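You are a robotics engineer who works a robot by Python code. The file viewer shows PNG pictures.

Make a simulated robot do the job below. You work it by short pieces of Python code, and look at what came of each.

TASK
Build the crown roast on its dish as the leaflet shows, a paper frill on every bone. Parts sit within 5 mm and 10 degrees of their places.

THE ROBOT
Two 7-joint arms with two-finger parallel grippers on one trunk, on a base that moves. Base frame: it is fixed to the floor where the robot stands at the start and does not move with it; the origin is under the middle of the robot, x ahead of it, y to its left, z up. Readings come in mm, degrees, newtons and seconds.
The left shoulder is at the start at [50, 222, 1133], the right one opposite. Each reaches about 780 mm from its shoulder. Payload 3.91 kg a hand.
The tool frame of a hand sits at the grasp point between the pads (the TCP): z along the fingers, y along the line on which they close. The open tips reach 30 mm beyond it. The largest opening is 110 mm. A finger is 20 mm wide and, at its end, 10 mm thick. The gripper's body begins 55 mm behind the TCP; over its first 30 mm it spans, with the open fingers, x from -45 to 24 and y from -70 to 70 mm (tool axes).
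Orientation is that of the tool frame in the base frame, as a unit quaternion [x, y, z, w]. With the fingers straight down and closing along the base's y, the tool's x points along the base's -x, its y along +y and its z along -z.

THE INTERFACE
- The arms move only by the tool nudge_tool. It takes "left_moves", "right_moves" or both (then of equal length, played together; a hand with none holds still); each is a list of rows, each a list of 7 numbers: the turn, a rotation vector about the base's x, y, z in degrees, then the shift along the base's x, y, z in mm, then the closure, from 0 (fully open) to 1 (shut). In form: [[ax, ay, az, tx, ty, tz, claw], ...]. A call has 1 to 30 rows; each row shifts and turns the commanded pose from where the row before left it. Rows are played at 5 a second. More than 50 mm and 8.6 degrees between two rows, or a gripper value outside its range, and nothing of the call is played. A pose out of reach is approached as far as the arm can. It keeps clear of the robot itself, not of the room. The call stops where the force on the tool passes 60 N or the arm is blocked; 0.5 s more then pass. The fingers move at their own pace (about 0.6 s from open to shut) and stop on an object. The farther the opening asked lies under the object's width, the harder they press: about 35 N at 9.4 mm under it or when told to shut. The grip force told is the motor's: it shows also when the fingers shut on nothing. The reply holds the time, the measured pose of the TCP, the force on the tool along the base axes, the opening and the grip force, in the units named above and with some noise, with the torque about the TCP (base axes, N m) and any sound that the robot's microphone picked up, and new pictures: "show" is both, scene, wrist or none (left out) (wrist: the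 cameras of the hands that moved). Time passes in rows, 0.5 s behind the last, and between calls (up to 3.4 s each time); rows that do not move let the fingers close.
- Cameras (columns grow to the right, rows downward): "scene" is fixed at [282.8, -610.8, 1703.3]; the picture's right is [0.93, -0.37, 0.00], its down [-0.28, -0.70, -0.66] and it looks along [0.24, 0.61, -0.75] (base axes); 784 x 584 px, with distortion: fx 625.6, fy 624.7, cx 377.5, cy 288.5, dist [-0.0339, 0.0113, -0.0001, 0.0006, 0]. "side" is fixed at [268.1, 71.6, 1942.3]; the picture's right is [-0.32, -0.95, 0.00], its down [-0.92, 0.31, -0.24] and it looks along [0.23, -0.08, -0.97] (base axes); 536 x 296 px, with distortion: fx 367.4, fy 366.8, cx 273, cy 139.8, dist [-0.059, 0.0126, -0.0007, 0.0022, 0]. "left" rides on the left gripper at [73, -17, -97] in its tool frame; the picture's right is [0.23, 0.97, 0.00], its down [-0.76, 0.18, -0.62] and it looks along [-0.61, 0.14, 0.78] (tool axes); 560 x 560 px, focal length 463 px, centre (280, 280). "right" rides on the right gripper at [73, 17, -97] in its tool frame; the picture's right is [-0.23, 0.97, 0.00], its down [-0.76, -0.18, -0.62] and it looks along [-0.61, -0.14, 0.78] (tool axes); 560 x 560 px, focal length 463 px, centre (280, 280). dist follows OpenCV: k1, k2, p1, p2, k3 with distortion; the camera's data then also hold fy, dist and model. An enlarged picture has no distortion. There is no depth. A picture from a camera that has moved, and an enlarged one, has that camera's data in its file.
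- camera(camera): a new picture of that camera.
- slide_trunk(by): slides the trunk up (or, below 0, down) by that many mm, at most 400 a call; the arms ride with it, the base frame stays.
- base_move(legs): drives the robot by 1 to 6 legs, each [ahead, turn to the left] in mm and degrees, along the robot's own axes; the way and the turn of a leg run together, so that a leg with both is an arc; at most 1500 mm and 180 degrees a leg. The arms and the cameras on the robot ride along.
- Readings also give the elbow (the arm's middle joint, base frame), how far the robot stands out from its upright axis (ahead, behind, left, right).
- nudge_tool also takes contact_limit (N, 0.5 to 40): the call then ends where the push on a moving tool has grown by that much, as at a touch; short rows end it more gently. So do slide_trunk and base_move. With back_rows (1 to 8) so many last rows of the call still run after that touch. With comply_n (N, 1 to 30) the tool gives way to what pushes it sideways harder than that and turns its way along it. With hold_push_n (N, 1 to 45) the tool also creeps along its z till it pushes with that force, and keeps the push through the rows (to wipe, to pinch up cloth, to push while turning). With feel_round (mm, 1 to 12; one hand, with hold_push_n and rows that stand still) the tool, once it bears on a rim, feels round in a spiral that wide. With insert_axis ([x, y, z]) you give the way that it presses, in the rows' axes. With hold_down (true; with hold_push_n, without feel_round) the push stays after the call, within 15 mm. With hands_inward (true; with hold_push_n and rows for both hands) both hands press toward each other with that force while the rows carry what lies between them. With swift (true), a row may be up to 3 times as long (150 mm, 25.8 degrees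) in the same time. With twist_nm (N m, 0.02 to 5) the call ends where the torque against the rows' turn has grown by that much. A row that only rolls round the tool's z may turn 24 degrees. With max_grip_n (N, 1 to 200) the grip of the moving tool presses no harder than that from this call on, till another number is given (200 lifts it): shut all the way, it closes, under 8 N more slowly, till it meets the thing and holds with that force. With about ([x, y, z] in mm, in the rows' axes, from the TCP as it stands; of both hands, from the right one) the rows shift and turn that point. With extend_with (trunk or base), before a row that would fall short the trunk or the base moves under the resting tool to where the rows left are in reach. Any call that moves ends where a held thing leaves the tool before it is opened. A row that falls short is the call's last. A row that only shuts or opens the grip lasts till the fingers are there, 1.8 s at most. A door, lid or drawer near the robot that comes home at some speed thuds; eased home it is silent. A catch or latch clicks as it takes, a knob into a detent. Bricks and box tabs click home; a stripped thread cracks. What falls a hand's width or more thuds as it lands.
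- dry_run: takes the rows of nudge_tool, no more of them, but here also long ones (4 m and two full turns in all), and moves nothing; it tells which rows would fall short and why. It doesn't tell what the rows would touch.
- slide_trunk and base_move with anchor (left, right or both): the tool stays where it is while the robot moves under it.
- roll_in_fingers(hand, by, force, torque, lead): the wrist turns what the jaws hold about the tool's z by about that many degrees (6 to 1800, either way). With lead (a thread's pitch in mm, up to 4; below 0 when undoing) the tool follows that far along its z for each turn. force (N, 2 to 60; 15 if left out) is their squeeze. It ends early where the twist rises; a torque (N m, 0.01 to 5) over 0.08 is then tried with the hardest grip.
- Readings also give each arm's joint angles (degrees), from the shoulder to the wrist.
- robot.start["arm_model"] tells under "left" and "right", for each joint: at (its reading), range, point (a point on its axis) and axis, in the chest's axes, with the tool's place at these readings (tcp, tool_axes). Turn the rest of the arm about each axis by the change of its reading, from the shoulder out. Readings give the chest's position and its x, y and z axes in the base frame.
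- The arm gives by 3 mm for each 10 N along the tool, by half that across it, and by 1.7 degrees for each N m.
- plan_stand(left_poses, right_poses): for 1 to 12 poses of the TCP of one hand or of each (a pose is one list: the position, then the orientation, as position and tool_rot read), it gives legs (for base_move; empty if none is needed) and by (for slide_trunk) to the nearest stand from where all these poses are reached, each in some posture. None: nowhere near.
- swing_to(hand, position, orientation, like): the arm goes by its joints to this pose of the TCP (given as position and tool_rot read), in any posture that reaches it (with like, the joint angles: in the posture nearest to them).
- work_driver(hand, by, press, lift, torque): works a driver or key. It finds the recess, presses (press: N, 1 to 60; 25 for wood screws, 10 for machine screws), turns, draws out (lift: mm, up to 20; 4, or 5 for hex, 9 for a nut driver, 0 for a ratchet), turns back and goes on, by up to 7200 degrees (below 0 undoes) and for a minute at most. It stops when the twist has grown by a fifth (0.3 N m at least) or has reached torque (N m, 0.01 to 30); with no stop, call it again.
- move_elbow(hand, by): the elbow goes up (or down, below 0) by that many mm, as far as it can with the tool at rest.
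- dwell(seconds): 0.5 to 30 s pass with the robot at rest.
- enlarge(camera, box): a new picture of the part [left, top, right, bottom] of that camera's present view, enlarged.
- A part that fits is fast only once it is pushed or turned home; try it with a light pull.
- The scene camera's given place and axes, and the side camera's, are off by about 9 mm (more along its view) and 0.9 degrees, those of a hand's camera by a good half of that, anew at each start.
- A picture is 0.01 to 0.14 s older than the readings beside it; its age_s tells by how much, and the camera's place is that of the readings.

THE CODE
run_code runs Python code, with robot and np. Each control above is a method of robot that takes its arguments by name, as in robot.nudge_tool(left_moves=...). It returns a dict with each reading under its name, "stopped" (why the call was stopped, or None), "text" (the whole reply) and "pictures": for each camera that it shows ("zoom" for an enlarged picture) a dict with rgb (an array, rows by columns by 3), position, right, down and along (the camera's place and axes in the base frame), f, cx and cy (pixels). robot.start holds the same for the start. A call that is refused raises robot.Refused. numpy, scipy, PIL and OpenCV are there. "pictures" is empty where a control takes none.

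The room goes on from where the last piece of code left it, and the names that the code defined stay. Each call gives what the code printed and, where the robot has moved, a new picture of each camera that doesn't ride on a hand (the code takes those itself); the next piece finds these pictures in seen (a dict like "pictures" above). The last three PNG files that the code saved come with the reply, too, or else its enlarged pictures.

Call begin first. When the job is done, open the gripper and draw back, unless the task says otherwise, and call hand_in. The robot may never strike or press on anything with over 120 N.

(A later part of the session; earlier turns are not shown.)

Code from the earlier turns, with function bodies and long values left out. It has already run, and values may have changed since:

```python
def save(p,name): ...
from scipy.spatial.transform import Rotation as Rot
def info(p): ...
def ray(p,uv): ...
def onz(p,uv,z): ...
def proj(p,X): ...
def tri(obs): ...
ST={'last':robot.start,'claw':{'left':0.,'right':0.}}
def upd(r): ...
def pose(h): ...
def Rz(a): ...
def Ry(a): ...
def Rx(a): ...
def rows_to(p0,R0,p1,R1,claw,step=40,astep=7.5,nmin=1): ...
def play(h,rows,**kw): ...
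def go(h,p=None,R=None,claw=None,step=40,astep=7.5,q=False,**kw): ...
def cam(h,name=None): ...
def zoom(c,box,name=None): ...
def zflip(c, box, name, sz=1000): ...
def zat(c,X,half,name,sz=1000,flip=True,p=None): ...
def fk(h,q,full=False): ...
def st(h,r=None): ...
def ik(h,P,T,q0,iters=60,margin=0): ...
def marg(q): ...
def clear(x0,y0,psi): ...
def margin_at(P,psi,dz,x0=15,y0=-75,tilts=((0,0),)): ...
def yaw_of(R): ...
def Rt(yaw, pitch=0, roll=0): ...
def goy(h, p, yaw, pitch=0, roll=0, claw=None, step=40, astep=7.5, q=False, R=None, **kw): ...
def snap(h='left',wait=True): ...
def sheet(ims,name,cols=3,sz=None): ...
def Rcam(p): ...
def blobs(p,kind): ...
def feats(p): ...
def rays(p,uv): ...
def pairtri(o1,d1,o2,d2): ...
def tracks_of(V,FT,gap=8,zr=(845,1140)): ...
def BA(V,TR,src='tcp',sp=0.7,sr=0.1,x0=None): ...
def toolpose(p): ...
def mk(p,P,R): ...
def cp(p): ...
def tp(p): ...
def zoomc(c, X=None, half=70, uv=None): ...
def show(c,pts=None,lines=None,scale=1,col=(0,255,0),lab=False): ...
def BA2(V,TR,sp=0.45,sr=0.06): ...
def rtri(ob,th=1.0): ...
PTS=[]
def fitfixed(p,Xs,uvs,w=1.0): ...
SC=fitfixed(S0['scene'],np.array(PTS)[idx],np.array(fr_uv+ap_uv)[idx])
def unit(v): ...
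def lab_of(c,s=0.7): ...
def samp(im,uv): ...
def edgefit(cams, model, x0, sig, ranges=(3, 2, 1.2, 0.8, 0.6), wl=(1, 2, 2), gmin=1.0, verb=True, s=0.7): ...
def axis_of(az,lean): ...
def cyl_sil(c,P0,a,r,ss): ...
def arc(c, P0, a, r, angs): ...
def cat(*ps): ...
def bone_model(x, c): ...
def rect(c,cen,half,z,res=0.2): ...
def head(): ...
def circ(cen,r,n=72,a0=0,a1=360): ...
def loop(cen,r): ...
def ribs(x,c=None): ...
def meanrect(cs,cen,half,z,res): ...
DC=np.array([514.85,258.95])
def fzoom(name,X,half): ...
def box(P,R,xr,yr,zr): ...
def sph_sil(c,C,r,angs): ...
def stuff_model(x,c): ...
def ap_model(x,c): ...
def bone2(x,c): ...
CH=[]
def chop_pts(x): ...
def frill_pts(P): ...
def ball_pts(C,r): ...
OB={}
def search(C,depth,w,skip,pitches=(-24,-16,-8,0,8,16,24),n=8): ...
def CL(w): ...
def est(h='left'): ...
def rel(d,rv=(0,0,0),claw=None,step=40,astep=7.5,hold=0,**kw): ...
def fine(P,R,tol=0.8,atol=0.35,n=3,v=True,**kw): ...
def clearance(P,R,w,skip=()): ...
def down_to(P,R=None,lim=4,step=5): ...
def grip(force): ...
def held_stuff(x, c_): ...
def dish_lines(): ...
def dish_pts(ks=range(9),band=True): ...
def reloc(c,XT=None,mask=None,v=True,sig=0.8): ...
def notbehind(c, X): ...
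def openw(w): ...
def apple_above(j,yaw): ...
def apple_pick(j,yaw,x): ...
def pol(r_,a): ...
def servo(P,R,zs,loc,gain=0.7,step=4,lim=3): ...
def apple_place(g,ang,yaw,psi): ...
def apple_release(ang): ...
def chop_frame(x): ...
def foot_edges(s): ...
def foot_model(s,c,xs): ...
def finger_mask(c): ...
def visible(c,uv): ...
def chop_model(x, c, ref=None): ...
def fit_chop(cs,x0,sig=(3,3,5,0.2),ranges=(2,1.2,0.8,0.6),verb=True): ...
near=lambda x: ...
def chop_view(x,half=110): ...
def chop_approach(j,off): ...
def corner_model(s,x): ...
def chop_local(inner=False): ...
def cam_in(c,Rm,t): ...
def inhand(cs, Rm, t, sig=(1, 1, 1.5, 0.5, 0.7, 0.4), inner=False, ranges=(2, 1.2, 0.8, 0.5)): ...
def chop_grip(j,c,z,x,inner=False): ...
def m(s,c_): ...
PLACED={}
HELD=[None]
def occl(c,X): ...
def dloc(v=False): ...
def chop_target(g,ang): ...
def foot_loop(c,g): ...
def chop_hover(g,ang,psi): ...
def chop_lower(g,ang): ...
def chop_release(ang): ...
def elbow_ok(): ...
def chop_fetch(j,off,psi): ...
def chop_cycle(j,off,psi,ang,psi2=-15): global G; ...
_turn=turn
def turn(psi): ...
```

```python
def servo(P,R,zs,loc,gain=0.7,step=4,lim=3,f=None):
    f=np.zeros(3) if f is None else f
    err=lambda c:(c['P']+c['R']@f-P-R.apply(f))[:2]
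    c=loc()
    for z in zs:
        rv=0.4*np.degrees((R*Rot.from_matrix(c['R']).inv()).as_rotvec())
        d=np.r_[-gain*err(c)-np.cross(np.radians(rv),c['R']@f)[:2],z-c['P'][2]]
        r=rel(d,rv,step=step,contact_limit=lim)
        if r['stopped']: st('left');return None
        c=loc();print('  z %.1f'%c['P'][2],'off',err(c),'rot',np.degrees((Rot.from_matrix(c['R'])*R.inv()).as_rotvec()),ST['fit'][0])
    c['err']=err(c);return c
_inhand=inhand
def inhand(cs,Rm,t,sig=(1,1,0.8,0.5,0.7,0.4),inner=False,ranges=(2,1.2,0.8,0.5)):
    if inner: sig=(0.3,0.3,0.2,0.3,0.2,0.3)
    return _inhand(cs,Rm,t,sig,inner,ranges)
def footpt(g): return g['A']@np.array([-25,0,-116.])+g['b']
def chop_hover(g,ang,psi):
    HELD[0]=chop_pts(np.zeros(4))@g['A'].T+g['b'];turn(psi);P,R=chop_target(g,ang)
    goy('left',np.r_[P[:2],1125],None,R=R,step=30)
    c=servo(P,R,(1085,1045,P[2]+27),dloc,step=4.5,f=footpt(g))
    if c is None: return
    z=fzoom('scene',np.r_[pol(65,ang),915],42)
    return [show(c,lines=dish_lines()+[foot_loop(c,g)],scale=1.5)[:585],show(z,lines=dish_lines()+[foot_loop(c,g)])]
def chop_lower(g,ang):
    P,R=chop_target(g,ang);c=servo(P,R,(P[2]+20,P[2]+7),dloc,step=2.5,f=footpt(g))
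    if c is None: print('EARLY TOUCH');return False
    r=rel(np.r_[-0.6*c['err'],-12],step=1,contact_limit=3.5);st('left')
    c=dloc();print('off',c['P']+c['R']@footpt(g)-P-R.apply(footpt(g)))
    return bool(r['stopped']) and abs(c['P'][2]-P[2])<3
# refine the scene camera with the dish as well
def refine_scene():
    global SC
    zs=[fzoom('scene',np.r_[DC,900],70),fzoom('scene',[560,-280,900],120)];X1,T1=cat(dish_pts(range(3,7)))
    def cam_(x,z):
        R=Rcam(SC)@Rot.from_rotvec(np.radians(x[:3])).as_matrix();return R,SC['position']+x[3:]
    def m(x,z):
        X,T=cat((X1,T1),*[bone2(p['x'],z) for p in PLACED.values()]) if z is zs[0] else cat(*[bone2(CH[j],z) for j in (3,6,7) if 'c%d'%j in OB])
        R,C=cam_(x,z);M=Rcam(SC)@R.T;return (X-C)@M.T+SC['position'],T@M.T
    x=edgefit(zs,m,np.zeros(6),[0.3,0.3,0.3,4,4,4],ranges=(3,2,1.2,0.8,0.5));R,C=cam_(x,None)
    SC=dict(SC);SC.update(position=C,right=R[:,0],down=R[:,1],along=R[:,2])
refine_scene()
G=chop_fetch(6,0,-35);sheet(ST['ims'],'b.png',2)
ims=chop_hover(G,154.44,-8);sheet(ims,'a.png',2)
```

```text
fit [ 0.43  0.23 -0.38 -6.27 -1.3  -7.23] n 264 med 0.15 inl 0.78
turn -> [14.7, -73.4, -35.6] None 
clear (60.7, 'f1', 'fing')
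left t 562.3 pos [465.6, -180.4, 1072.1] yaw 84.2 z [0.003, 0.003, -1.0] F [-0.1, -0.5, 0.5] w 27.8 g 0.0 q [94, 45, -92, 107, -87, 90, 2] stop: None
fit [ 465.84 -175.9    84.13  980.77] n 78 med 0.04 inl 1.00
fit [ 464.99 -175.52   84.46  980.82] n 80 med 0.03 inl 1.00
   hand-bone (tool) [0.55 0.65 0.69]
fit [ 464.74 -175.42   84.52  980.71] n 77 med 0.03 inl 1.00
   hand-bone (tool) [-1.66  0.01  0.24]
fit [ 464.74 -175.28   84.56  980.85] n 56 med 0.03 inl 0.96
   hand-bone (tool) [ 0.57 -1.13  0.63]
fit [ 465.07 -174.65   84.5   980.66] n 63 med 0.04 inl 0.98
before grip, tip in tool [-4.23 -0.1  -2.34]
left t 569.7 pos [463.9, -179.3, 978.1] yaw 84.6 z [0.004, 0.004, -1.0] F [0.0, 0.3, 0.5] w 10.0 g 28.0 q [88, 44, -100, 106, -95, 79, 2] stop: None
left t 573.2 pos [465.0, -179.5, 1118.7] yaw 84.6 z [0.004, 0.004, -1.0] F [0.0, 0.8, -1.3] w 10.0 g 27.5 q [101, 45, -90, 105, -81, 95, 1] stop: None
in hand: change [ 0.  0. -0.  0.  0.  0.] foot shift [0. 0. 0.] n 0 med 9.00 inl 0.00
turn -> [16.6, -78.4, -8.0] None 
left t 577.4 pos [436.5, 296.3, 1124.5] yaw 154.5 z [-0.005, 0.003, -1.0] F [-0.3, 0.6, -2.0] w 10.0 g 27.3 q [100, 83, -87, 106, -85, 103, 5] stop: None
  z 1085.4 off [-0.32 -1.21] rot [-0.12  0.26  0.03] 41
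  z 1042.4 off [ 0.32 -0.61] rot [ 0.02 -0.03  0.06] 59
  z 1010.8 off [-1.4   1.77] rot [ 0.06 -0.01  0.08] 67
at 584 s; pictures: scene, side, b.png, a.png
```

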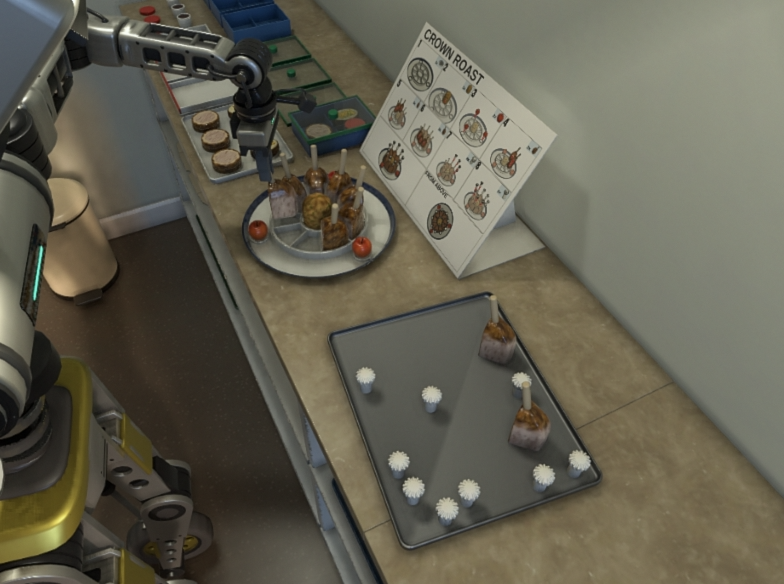

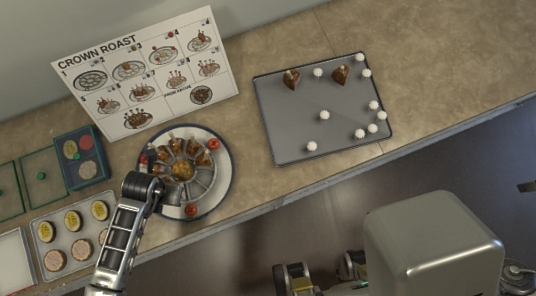

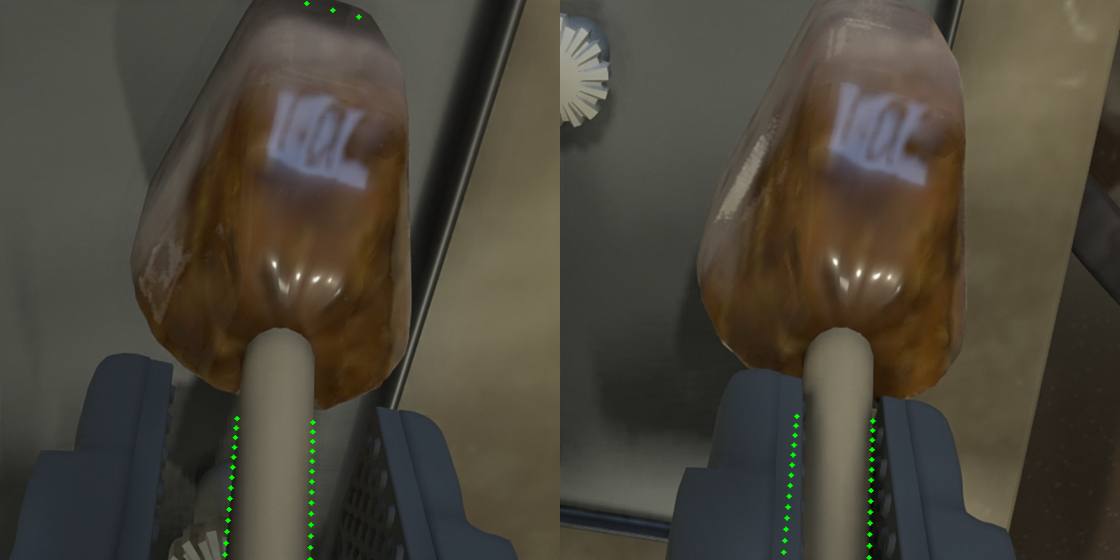

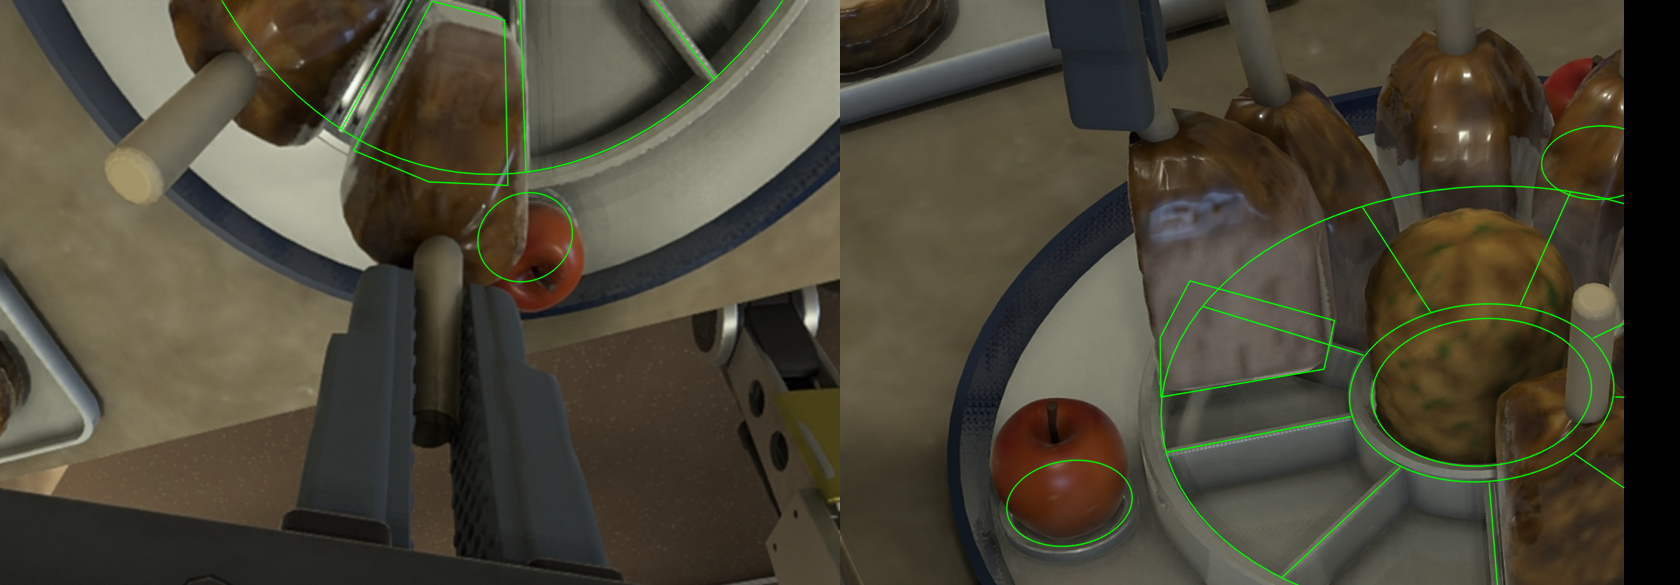

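```python
def chop_finish(g,ang):
    P,R=chop_target(g,ang);servo(P,R,(P[2]+24,),dloc,step=2.5,f=footpt(g))
    if not chop_lower(g,ang): print('NOT SEATED');return False
    cs=chop_release(ang);z=fzoom('scene',np.r_[DC,925],66)
    sheet([show(cs[-2],bone2(PLACED[len(PLACED)-1]['x'],cs[-2])[0],lines=dish_lines(),scale=1.5)[:585],show(z)],'a.png',2);return True
if chop_finish(G,154.44):
    import shutil;shutil.copy('a.png','c.png')
    G=chop_fetch(7,0,-58);sheet(ST['ims'],'b.png',2)
    ims=chop_hover(G,194.44,-8);sheet(ims,'a.png',2)
```

```text
z 1007.9 off [0.5  0.54] rot [-0.01 -0.11  0.02] 60
  z 1002.7 off [ 0.   -0.18] rot [ 0.01 -0.02 -0.01] 66
  z 990.5 off [0.21 0.09] rot [0.05 0.   0.08] 53
left t 590.4 pos [437.8, 294.5, 981.8] yaw 154.5 z [0.001, 0.004, -1.0] F [0.5, -0.2, -0.5] w 10.0 g 27.8 q [83, 84, -95, 106, -94, 79, 5] stop: stopped in row 13 (left hand): the force on the tool changed by as much as was asked; the commanded pose now lies on the row's line, as far along as the tool got
   >> stopped in row 13 (left hand): the force on the tool changed by as much as was asked; the commanded pose now lies on the row's line, as far along as the tool got
off [ 0.23 -0.61  0.11]
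left t 591.4 pos [437.8, 294.5, 981.8] yaw 154.5 z [0.001, 0.004, -1.0] F [-1.2, 0.9, 0.2] w 27.8 g 0.0 q [83, 84, -95, 106, -94, 79, 5] stop: None
placed 6 radial 0.09 tang -0.09 az -0.3 z 983.6 (219, 0.09061349954216304, 0.9634703196347032)
turn -> [14.1, -74.0, -58.3] None 
clear (51.7, 'f8', 'fing')
left t 600.8 pos [638.1, -266.0, 1069.6] yaw 119.7 z [0.005, 0.004, -1.0] F [0.0, -0.8, 0.2] w 27.8 g 0.1 q [89, 62, -85, 76, -92, 94, 11] stop: None
fit [ 636.93 -261.42  119.52  981.29] n 83 med 0.03 inl 1.00
fit [ 638.07 -261.25  119.6   981.28] n 76 med 0.03 inl 1.00
   hand-bone (tool) [1.01 0.06 1.39]
fit [ 637.84 -260.71  119.45  981.31] n 82 med 0.03 inl 0.99
   hand-bone (tool) [ 1.48  0.   -0.96]
fit [ 637.9  -260.22  119.78  981.15] n 55 med 0.04 inl 1.00
   hand-bone (tool) [-0.4  -0.02  0.84]
before grip, tip in tool [-3.61  0.   -2.98]
left t 608.0 pos [640.5, -263.3, 979.0] yaw 120.3 z [0.002, 0.003, -1.0] F [0.7, 0.6, -0.4] w 9.9 g 27.3 q [78, 62, -87, 74, -93, 82, 11] stop: None
left t 611.5 pos [639.3, -264.5, 1118.8] yaw 120.3 z [0.002, 0.003, -1.0] F [-0.9, -1.1, -1.2] w 9.9 g 26.9 q [94, 62, -83, 74, -91, 101, 11] stop: None
in hand: change [ 0.  0. -0. -0.  0. -0.] foot shift [-0.  0. -0.] n 0 med 9.00 inl 0.00
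turn -> [18.2, -75.4, -7.6] None 
left t 617.6 pos [431.0, 236.5, 1126.1] yaw -164.9 z [-0.01, 0.003, -1.0] F [-0.3, 0.2, -1.2] w 9.9 g 27.0 q [101, 78, -86, 112, -82, 103, 58] stop: None
  z 1086.9 off [-0.14  0.61] rot [-0.03  0.22 -0.03] 60
  z 1045.5 off [1.03 0.9 ] rot [-0.16 -0.18  0.04] 68
  z 1007.7 off [-0.13  0.69] rot [-0.18 -0.18  0.07] 56
at 624 s; pictures: scene, side, c.png, b.png, a.png
```

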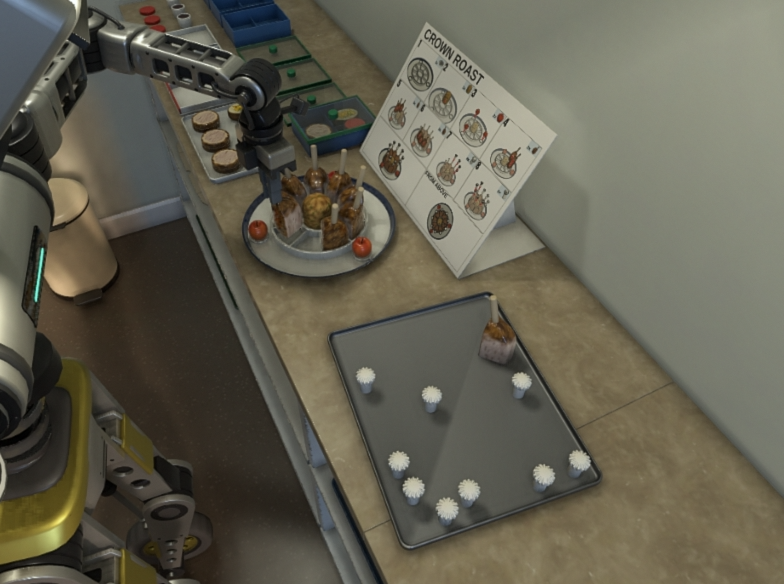

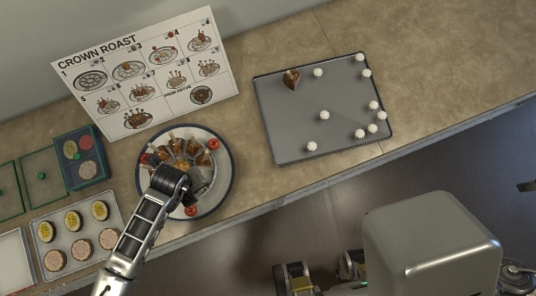

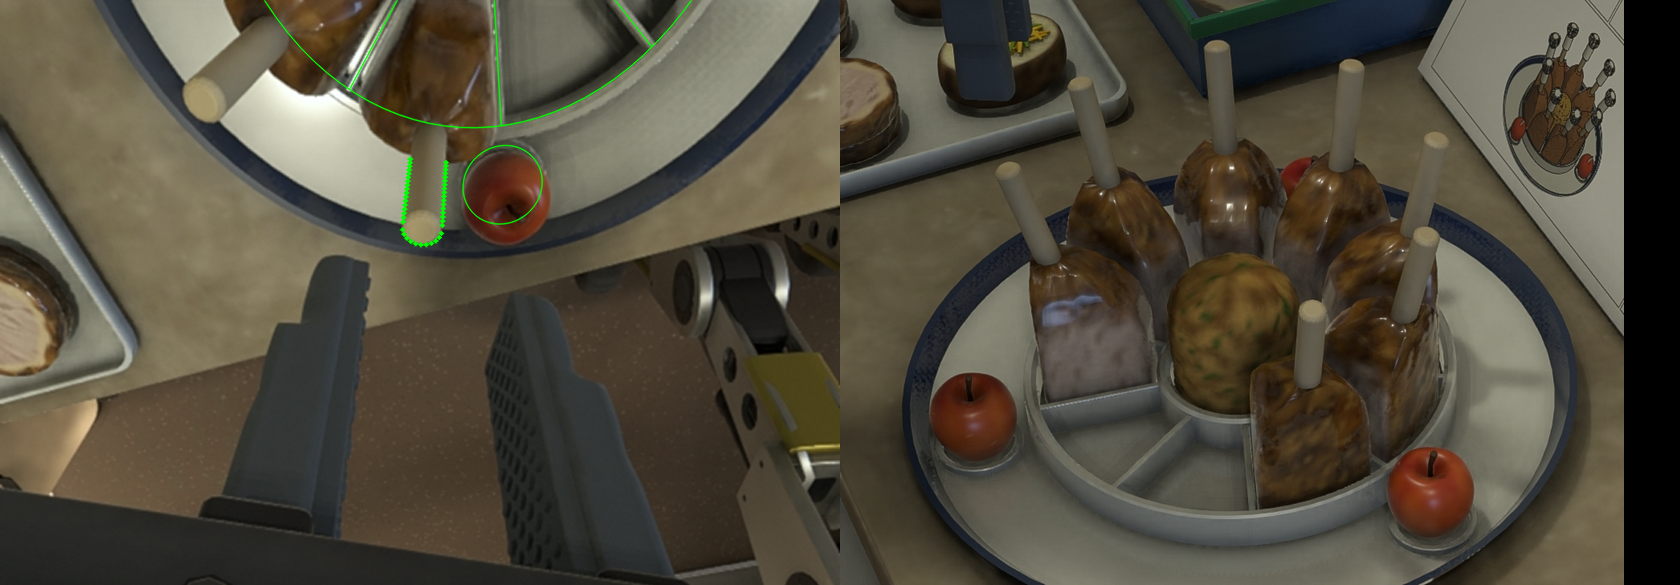

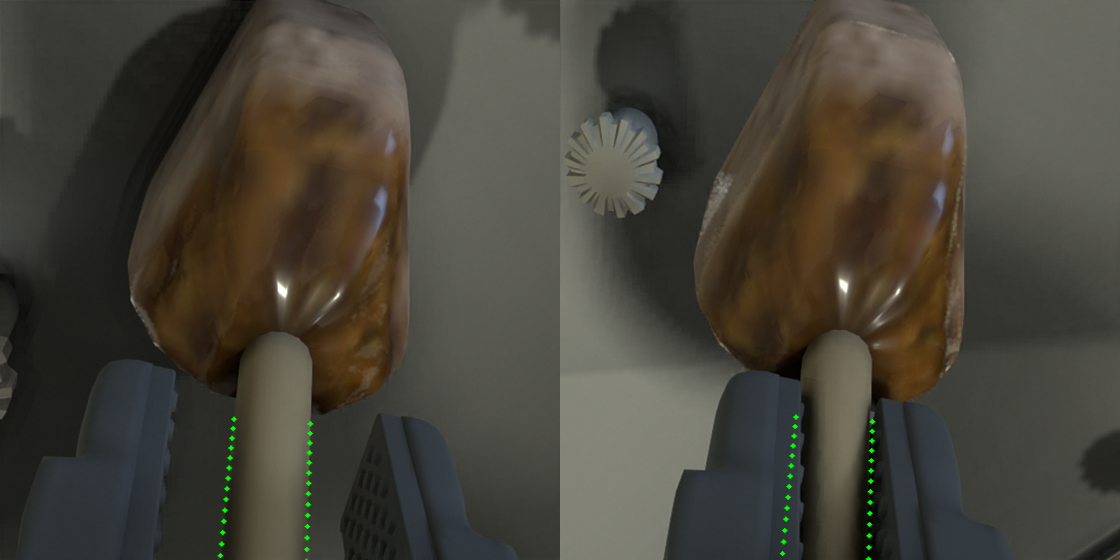

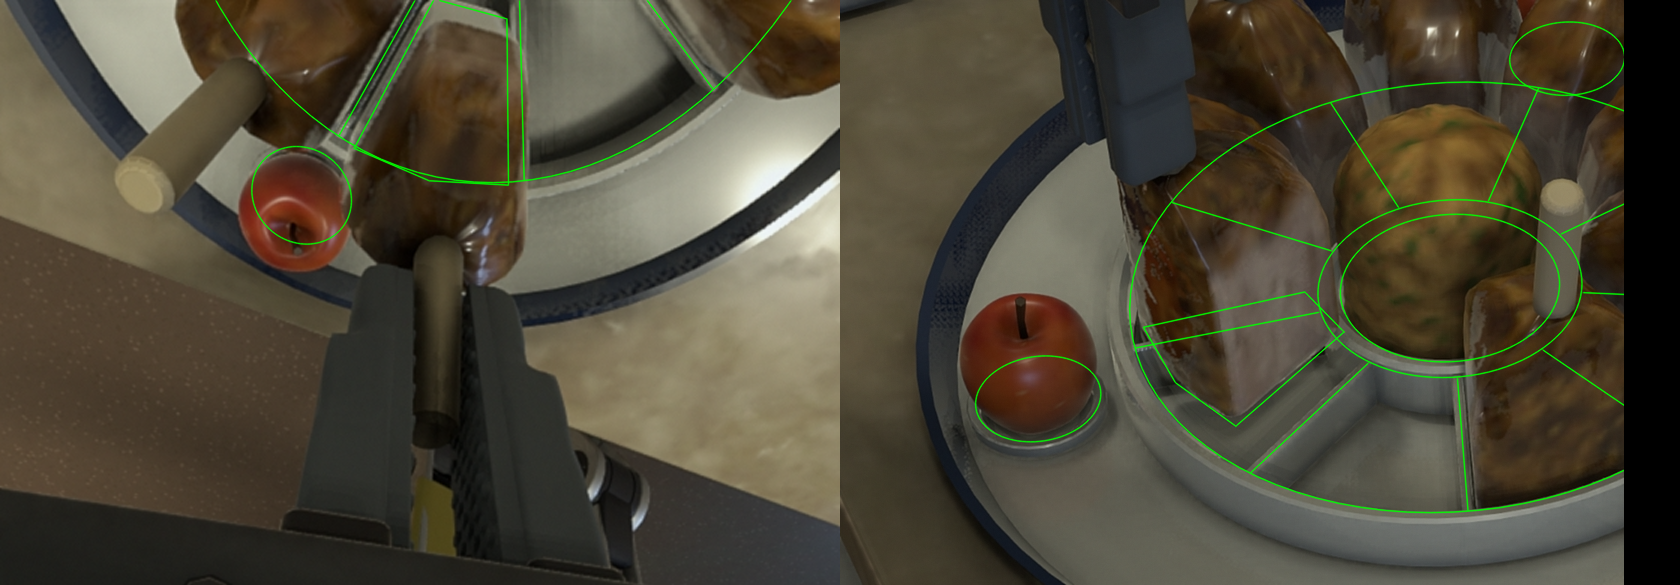

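```python
if chop_finish(G,194.44):
    shutil.copy('a.png','c.png')
    G=chop_fetch(3,0,-45);sheet(ST['ims'],'b.png',2)
    ims=chop_hover(G,234.44,-10);sheet(ims,'a.png',2)
```

```text
z 1007.2 off [ 0.26 -0.81] rot [-0.23 -0.14  0.01] 55
  z 1001.9 off [-1.27  0.46] rot [ 0.18  0.2  -0.05] 64
  z 990.6 off [0.08 0.41] rot [ 0.18  0.13 -0.03] 60
left t 630.1 pos [431.7, 237.7, 982.3] yaw -165.1 z [-0.005, 0.007, -1.0] F [0.1, 0.4, 1.1] w 9.9 g 27.6 q [83, 78, -94, 113, -96, 80, 57] stop: stopped in row 12 (left hand): the force on the tool changed by as much as was asked; the commanded pose now lies on the row's line, as far along as the tool got
   >> stopped in row 12 (left hand): the force on the tool changed by as much as was asked; the commanded pose now lies on the row's line, as far along as the tool got
off [-0.97  0.65 -0.58]
left t 630.8 pos [431.7, 236.9, 982.8] yaw -165.1 z [-0.005, 0.007, -1.0] F [-1.0, 0.0, 0.0] w 28.1 g 0.1 q [83, 78, -94, 112, -96, 80, 57] stop: None
placed 7 radial 0.98 tang -1.28 az -0.3 z 984.0 (203, 0.07595151748447546, 0.9655172413793104)
turn -> [12.6, -73.4, -44.7] None 
clear (85.2, 'f8', 'fing')
left t 640.3 pos [673.0, -115.0, 1067.8] yaw 115.2 z [-0.005, -0.004, -1.0] F [0.8, -0.6, -0.2] w 28.1 g 0.0 q [90, 61, -85, 73, -91, 94, -9] stop: None
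fit [ 671.41 -110.27  115.46  981.01] n 73 med 0.03 inl 1.00
fit [ 672.37 -109.78  115.54  980.91] n 82 med 0.04 inl 1.00
   hand-bone (tool) [ 1.1   0.87 -0.42]
fit [ 671.42 -108.95  115.49  981.23] n 79 med 0.03 inl 1.00
   hand-bone (tool) [ 0.86 -0.48 -1.99]
fit [ 671.69 -109.15  115.25  981.07] n 62 med 0.03 inl 1.00
   hand-bone (tool) [-0.82 -0.29  1.08]
before grip, tip in tool [-3.18  0.28 -3.15]
left t 647.4 pos [674.2, -112.5, 978.3] yaw 115.3 z [0.003, 0.001, -1.0] F [0.0, 0.9, 0.4] w 9.7 g 27.2 q [79, 61, -87, 72, -93, 82, -9] stop: None
left t 651.1 pos [675.2, -113.1, 1118.2] yaw 115.3 z [0.001, 0.002, -1.0] F [-0.2, 0.0, -0.5] w 9.7 g 26.7 q [96, 60, -84, 71, -91, 101, -9] stop: None
in hand: change [-0.01 -0.03  0.    0.16 -0.03  0.15] foot shift [ 0.12 -0.01  0.16] n 1 med 0.04 inl 1.00
turn -> [14.3, -73.3, -9.3] None 
left t 657.0 pos [463.2, 186.6, 1123.2] yaw -125.6 z [-0.006, 0.004, -1.0] F [0.7, 0.2, -1.5] w 9.7 g 27.0 q [97, 70, -83, 108, -83, 102, 103] stop: None
  z 1085.7 off [0.33 0.01] rot [-0.18 -0.04  0.36] 64
  z 1044.6 off [1.14 1.32] rot [ 0.26 -0.28  0.34] 81
  z 1008.1 off [0.12 0.5 ] rot [ 0.18 -0.03 -0.02] 83
at 664 s; pictures: scene, side, c.png, b.png, a.png
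```

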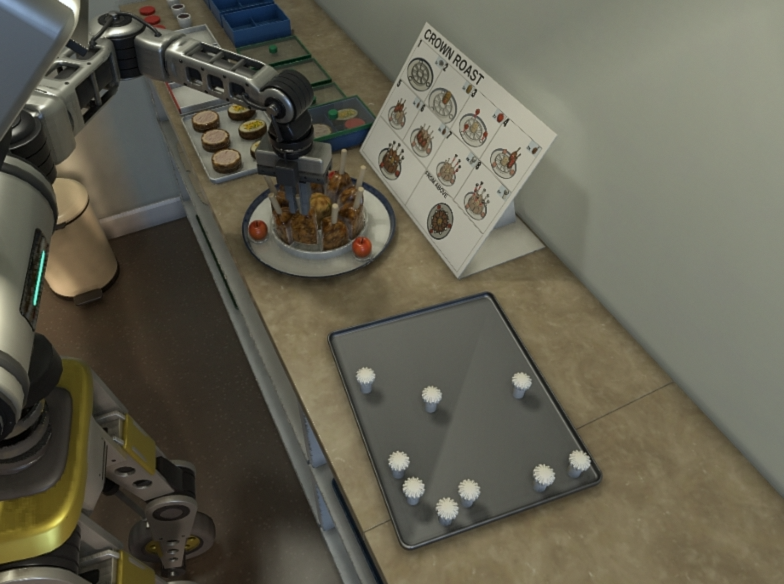

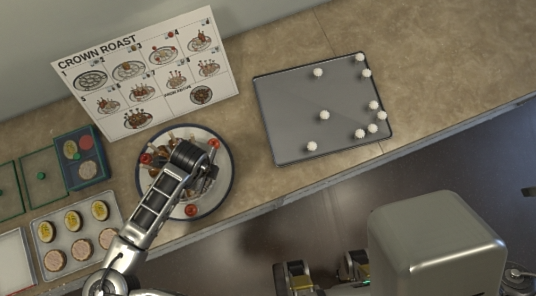

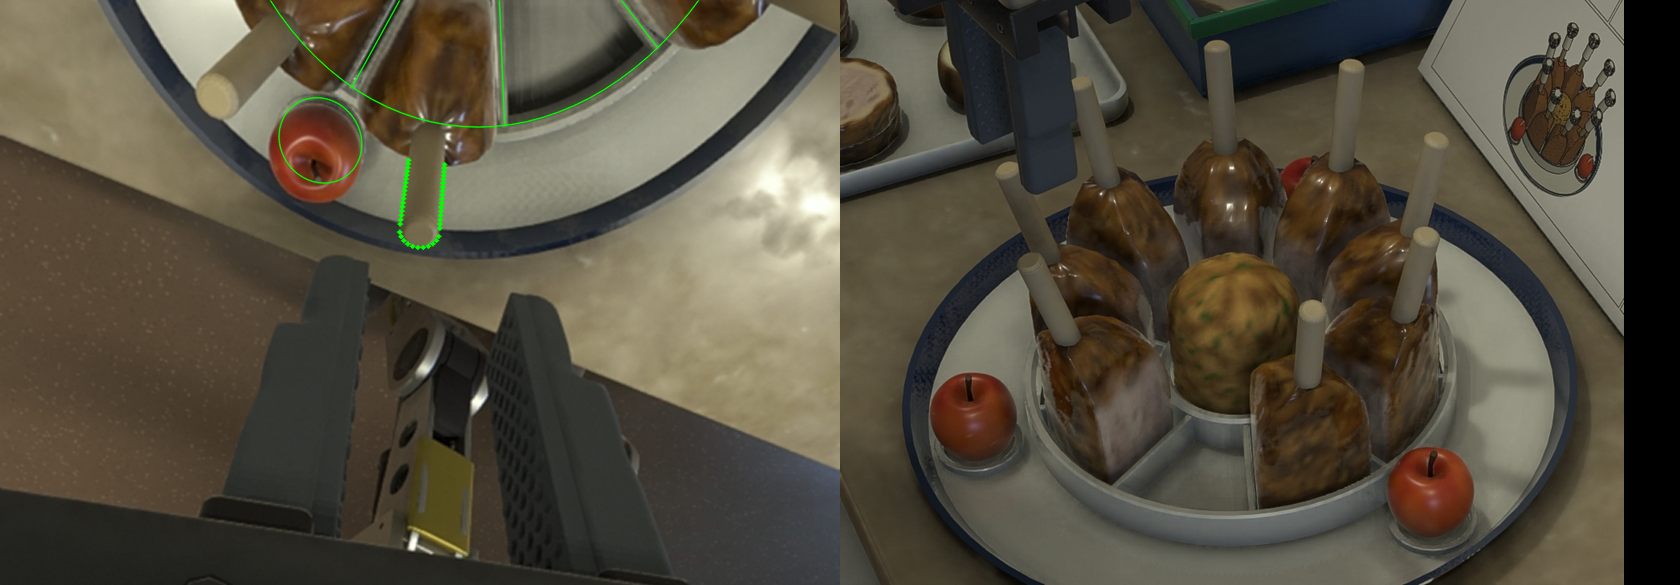

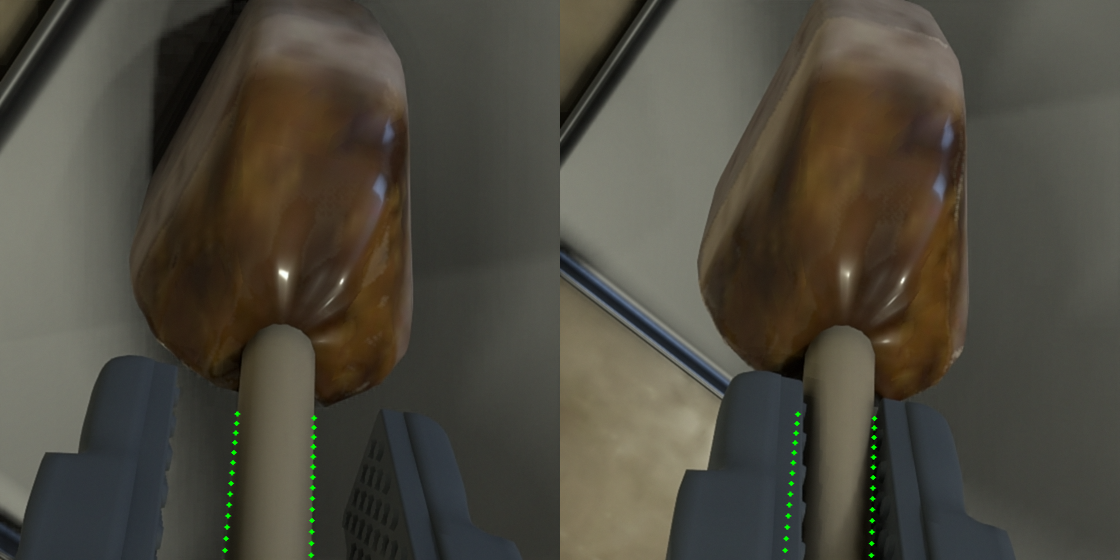

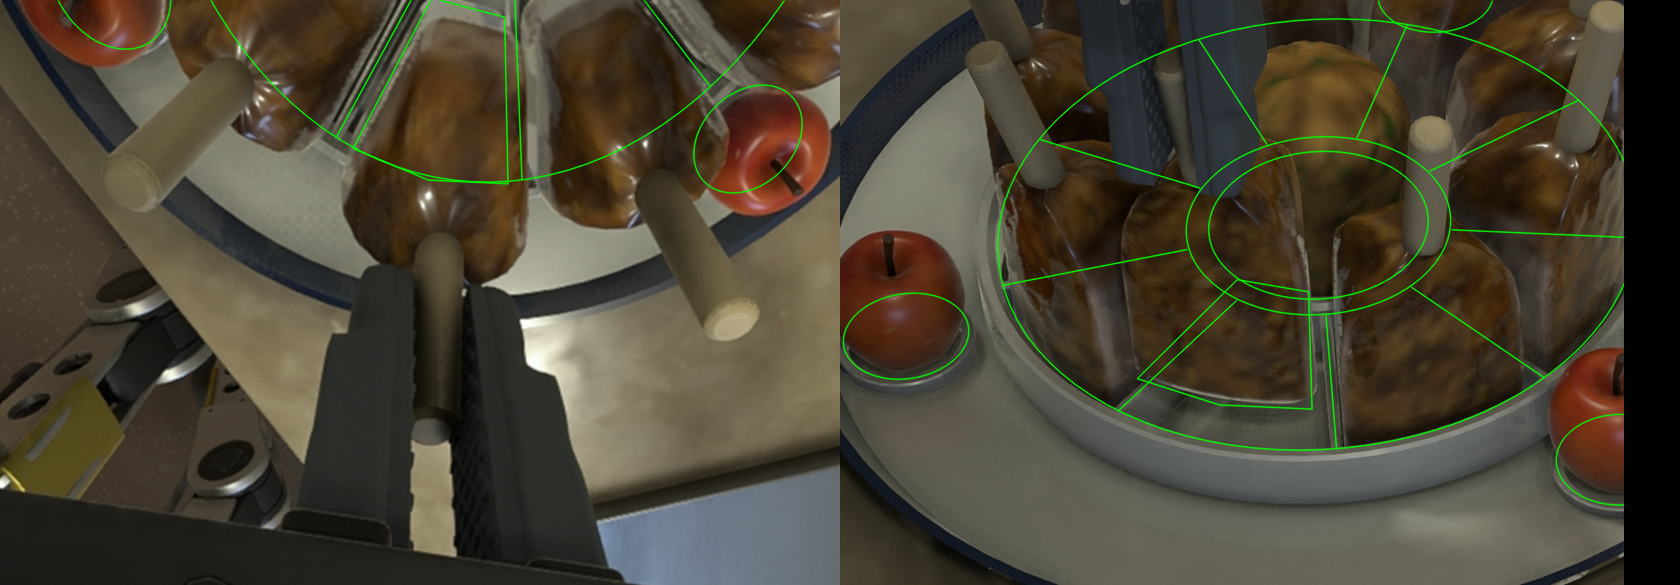

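```python
if chop_finish(G,234.44):
    shutil.copy('a.png','c.png');elbow_ok();turn(-14)
    VB=[]
    for P,y in [((515,290,1100),270),((545,275,1090),210),((545,245,1110),150),((515,230,1090),90),((490,245,1110),40),((485,270,1090),0)]:
        goy('left',P,y,claw=0,q=True);upd(robot.dwell(seconds=0.5));c=dloc();VB+=[c]
    # joint fit: bones and small corrections of each view
    for it in range(2):
        for k in range(9):
            PLACED[k]['x']=edgefit(VB,bone2,PLACED[k]['x'],[1,1,1.5,0.7],ranges=(1.5,0.8,0.5),verb=False);PLACED[k]['q']=ST['fit']
        VB=[reloc(c,cat(*[bone2(p['x'],c) for p in PLACED.values()],(lambda XT:(XT[0][occl(c,XT[0])],XT[1][occl(c,XT[0])]))(dish_pts())),v=(it==1),sig=0.5) for c in VB]
    for k in range(9):
        ang=(274.44+40*k)%360;x=PLACED[k]['x'];u=np.array([np.cos(np.radians(ang)),np.sin(np.radians(ang))]);d=x[:2]-pol(90,ang)
        print(k,x,'radial %.2f tang %.2f az %.1f'%(d@u,d@[-u[1],u[0]],x[2]-ang),PLACED[k]['q'])
    sheet([show(c,np.vstack([bone2(p['x'],c)[0] for p in PLACED.values()]))[:400] for c in VB],'a.png',3)
```

```text
z 1006.8 off [-0.04 -0.58] rot [ 0.18 -0.03 -0.01] 71
  z 1003.3 off [0.15 0.33] rot [ 0.2  -0.06  0.01] 82
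  z 989.1 off [ 0.35 -0.46] rot [-0.15 -0.04 -0.03] 76
left t 669.7 pos [465.1, 187.8, 981.9] yaw -125.6 z [0.0, 0.0, -1.0] F [0.5, 0.3, 1.6] w 9.7 g 27.1 q [80, 70, -90, 109, -96, 82, 103] stop: stopped in row 12 (left hand): the force on the tool changed by as much as was asked; the commanded pose now lies on the row's line, as far along as the tool got
   >> stopped in row 12 (left hand): the force on the tool changed by as much as was asked; the commanded pose now lies on the row's line, as far along as the tool got
off [-0.57 -0.92 -0.59]
left t 670.5 pos [465.1, 187.8, 981.9] yaw -125.6 z [-0.003, 0.001, -1.0] F [-0.7, 0.3, 0.2] w 28.0 g 0.0 q [80, 70, -90, 109, -96, 82, 103] stop: None
placed 8 radial 1.49 tang 0.15 az 0.2 z 983.2 (211, 0.11781197709127464, 0.9146919431279621)
turn -> [18.4, -72.9, -14.3] None 
reloc [-0.01 -0.01 -0.03] n 248 med 0.10 inl 0.83
reloc [ 0.01 -0.01  0.06] n 273 med 0.10 inl 0.89
reloc [0.06 0.03 0.13] n 255 med 0.08 inl 0.89
reloc [-0.04  0.01 -0.13] n 259 med 0.08 inl 0.93
reloc [-0.01 -0.03 -0.1 ] n 236 med 0.09 inl 0.93
reloc [-0.03  0.    0.05] n 269 med 0.07 inl 0.90
0 [521.   169.26 274.2  986.73] radial -0.11 tang -0.81 az -0.2 (130, 0.10265974161128882, 0.9)
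1 [577.99 194.4  313.28 986.33] radial 0.29 tang -0.11 az -1.2 (150, 0.11690953127250947, 0.8)
2 [604.28 249.97 353.55 986.34] radial -0.12 tang -0.28 az -0.9 (130, 0.15990529415849744, 0.8307692307692308)
3 [589.7  310.56  33.06 986.66] radial 0.92 tang 0.23 az -1.4 (152, 0.06975908522172714, 0.9342105263157895)
4 [540.91 345.28  73.16 986.37] radial 0.16 tang -1.95 az -1.3 (134, 0.052045174133991026, 0.9104477611940298)
5 [479.14 342.15 113.03 986.68] radial 0.52 tang -1.91 az -1.4 (145, 0.09269290195566082, 0.8896551724137931)
6 [435.18 297.35 154.84 986.69] radial -1.56 tang -0.27 az 0.4 (201, 0.10484390510593103, 0.900497512437811)
7 [427.73 237.95 194.04 986.44] radial -0.40 tang -1.39 az -0.4 (126, 0.07214269681174355, 0.9365079365079365)
8 [462.69 186.14 234.81 986.12] radial -0.43 tang -0.09 az 0.4 (152, 0.1192860654151443, 0.7763157894736842)
at 689 s; pictures: scene, side, c.png, a.png
```

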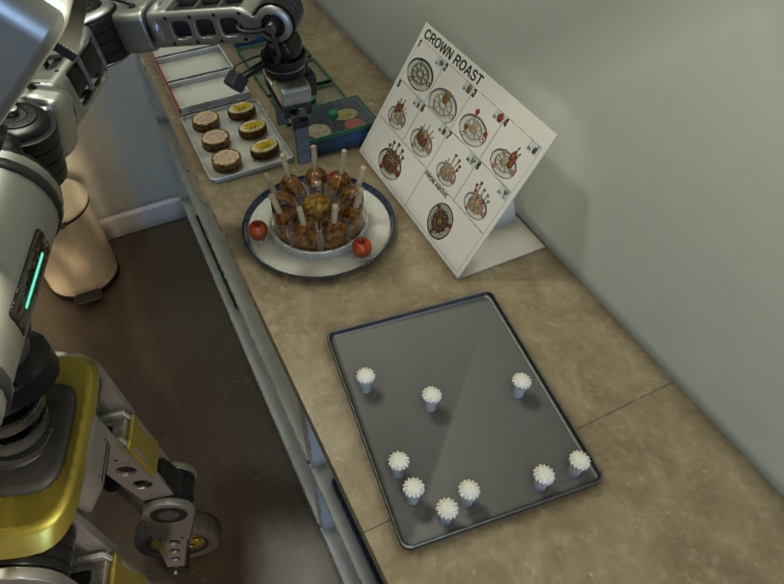

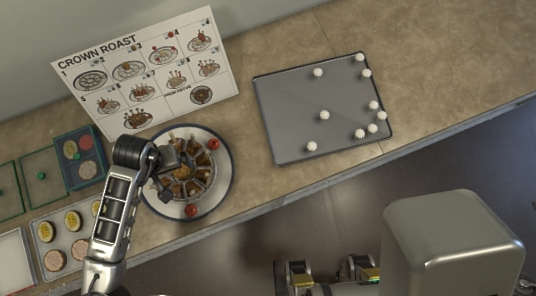

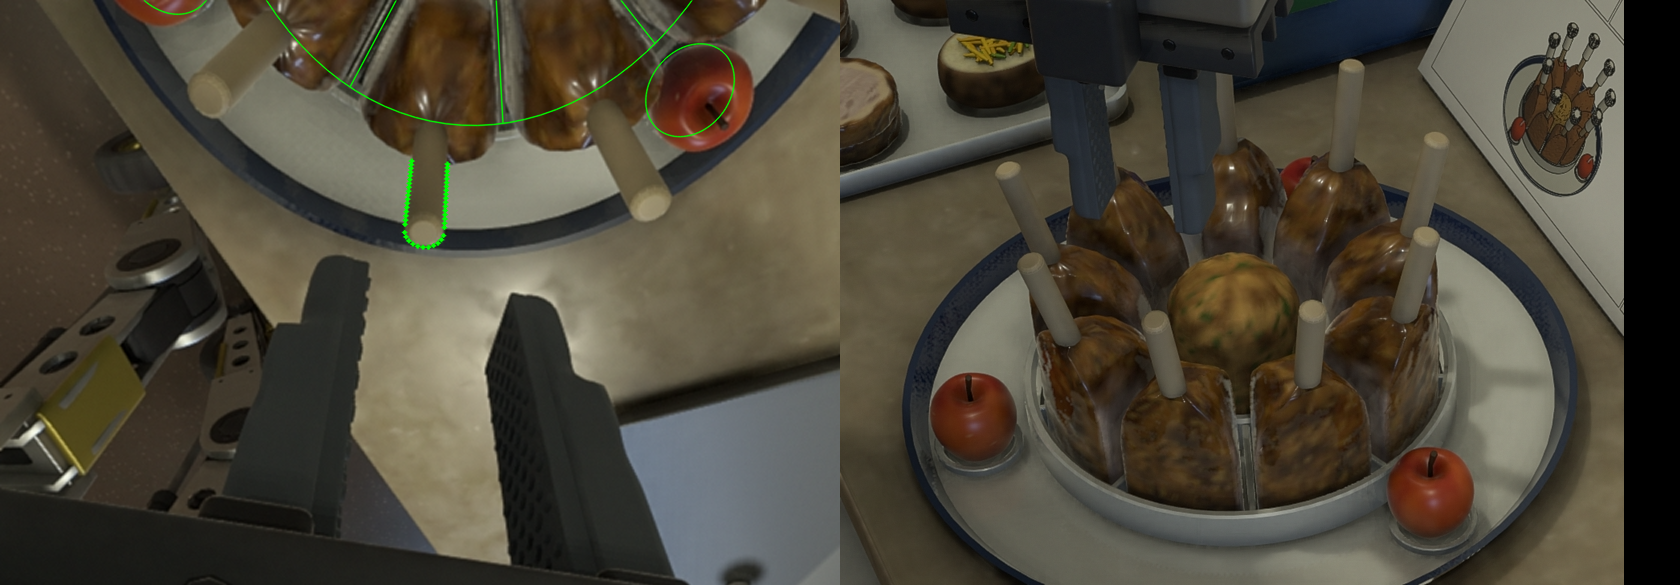

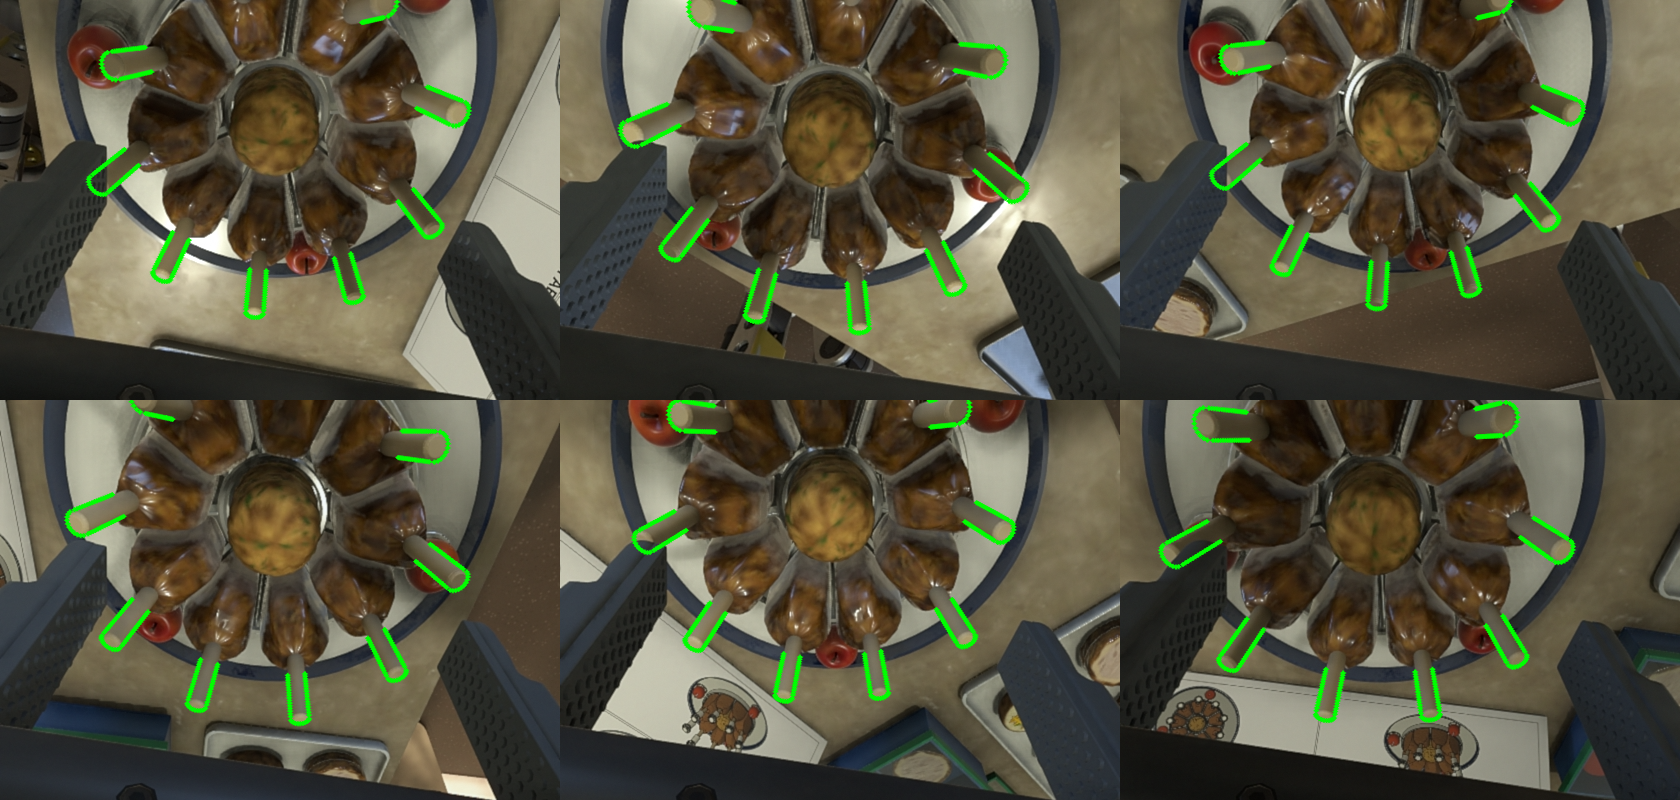

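```python
goy('left',[500,200,1100],30,claw=CL(60),q=True);elbow_ok();turn(-42)
VF=[];F=PTS[1]
for P,y,pt in [(F+[-60,0,70],0,25),(F+[-15,0,70],0,0),(F+[0,-60,65],90,25),(F+[30,0,60],180,0)]:
    goy('left',P,y,pt);c=cp(snap());z=zoomc(c,F-[0,0,14],70);VF.append(z)
sheet(VF,'a.png',2,750)
```

```text
turn -> [13.6, -73.9, -41.7] None 
left t 695.4 pos [482.4, -185.7, 968.1] yaw 0.2 z [0.425, 0.001, -0.905] F [-0.2, -0.7, -0.8] w 59.6 g 0.0 q [96, 46, -118, 119, -121, 80, -58] stop: None
left t 697.0 pos [526.8, -186.1, 969.0] yaw -0.0 z [-0.002, 0.002, -1.0] F [0.8, -0.3, 0.0] w 59.6 g 0.0 q [94, 51, -111, 98, -90, 72, -92] stop: None
left t 700.4 pos [540.8, -242.9, 963.8] yaw 90.2 z [-0.005, 0.424, -0.906] F [0.4, -0.1, -0.6] w 59.6 g 0.0 q [90, 22, -113, 63, -83, 95, -9] stop: None
left t 703.9 pos [571.3, -183.7, 961.0] yaw -179.8 z [-0.004, 0.002, -1.0] F [0.1, -0.3, -0.7] w 59.6 g 0.0 q [93, 49, -112, 87, -87, 71, 78] stop: None
at 704 s; pictures: scene, side, a.png
```

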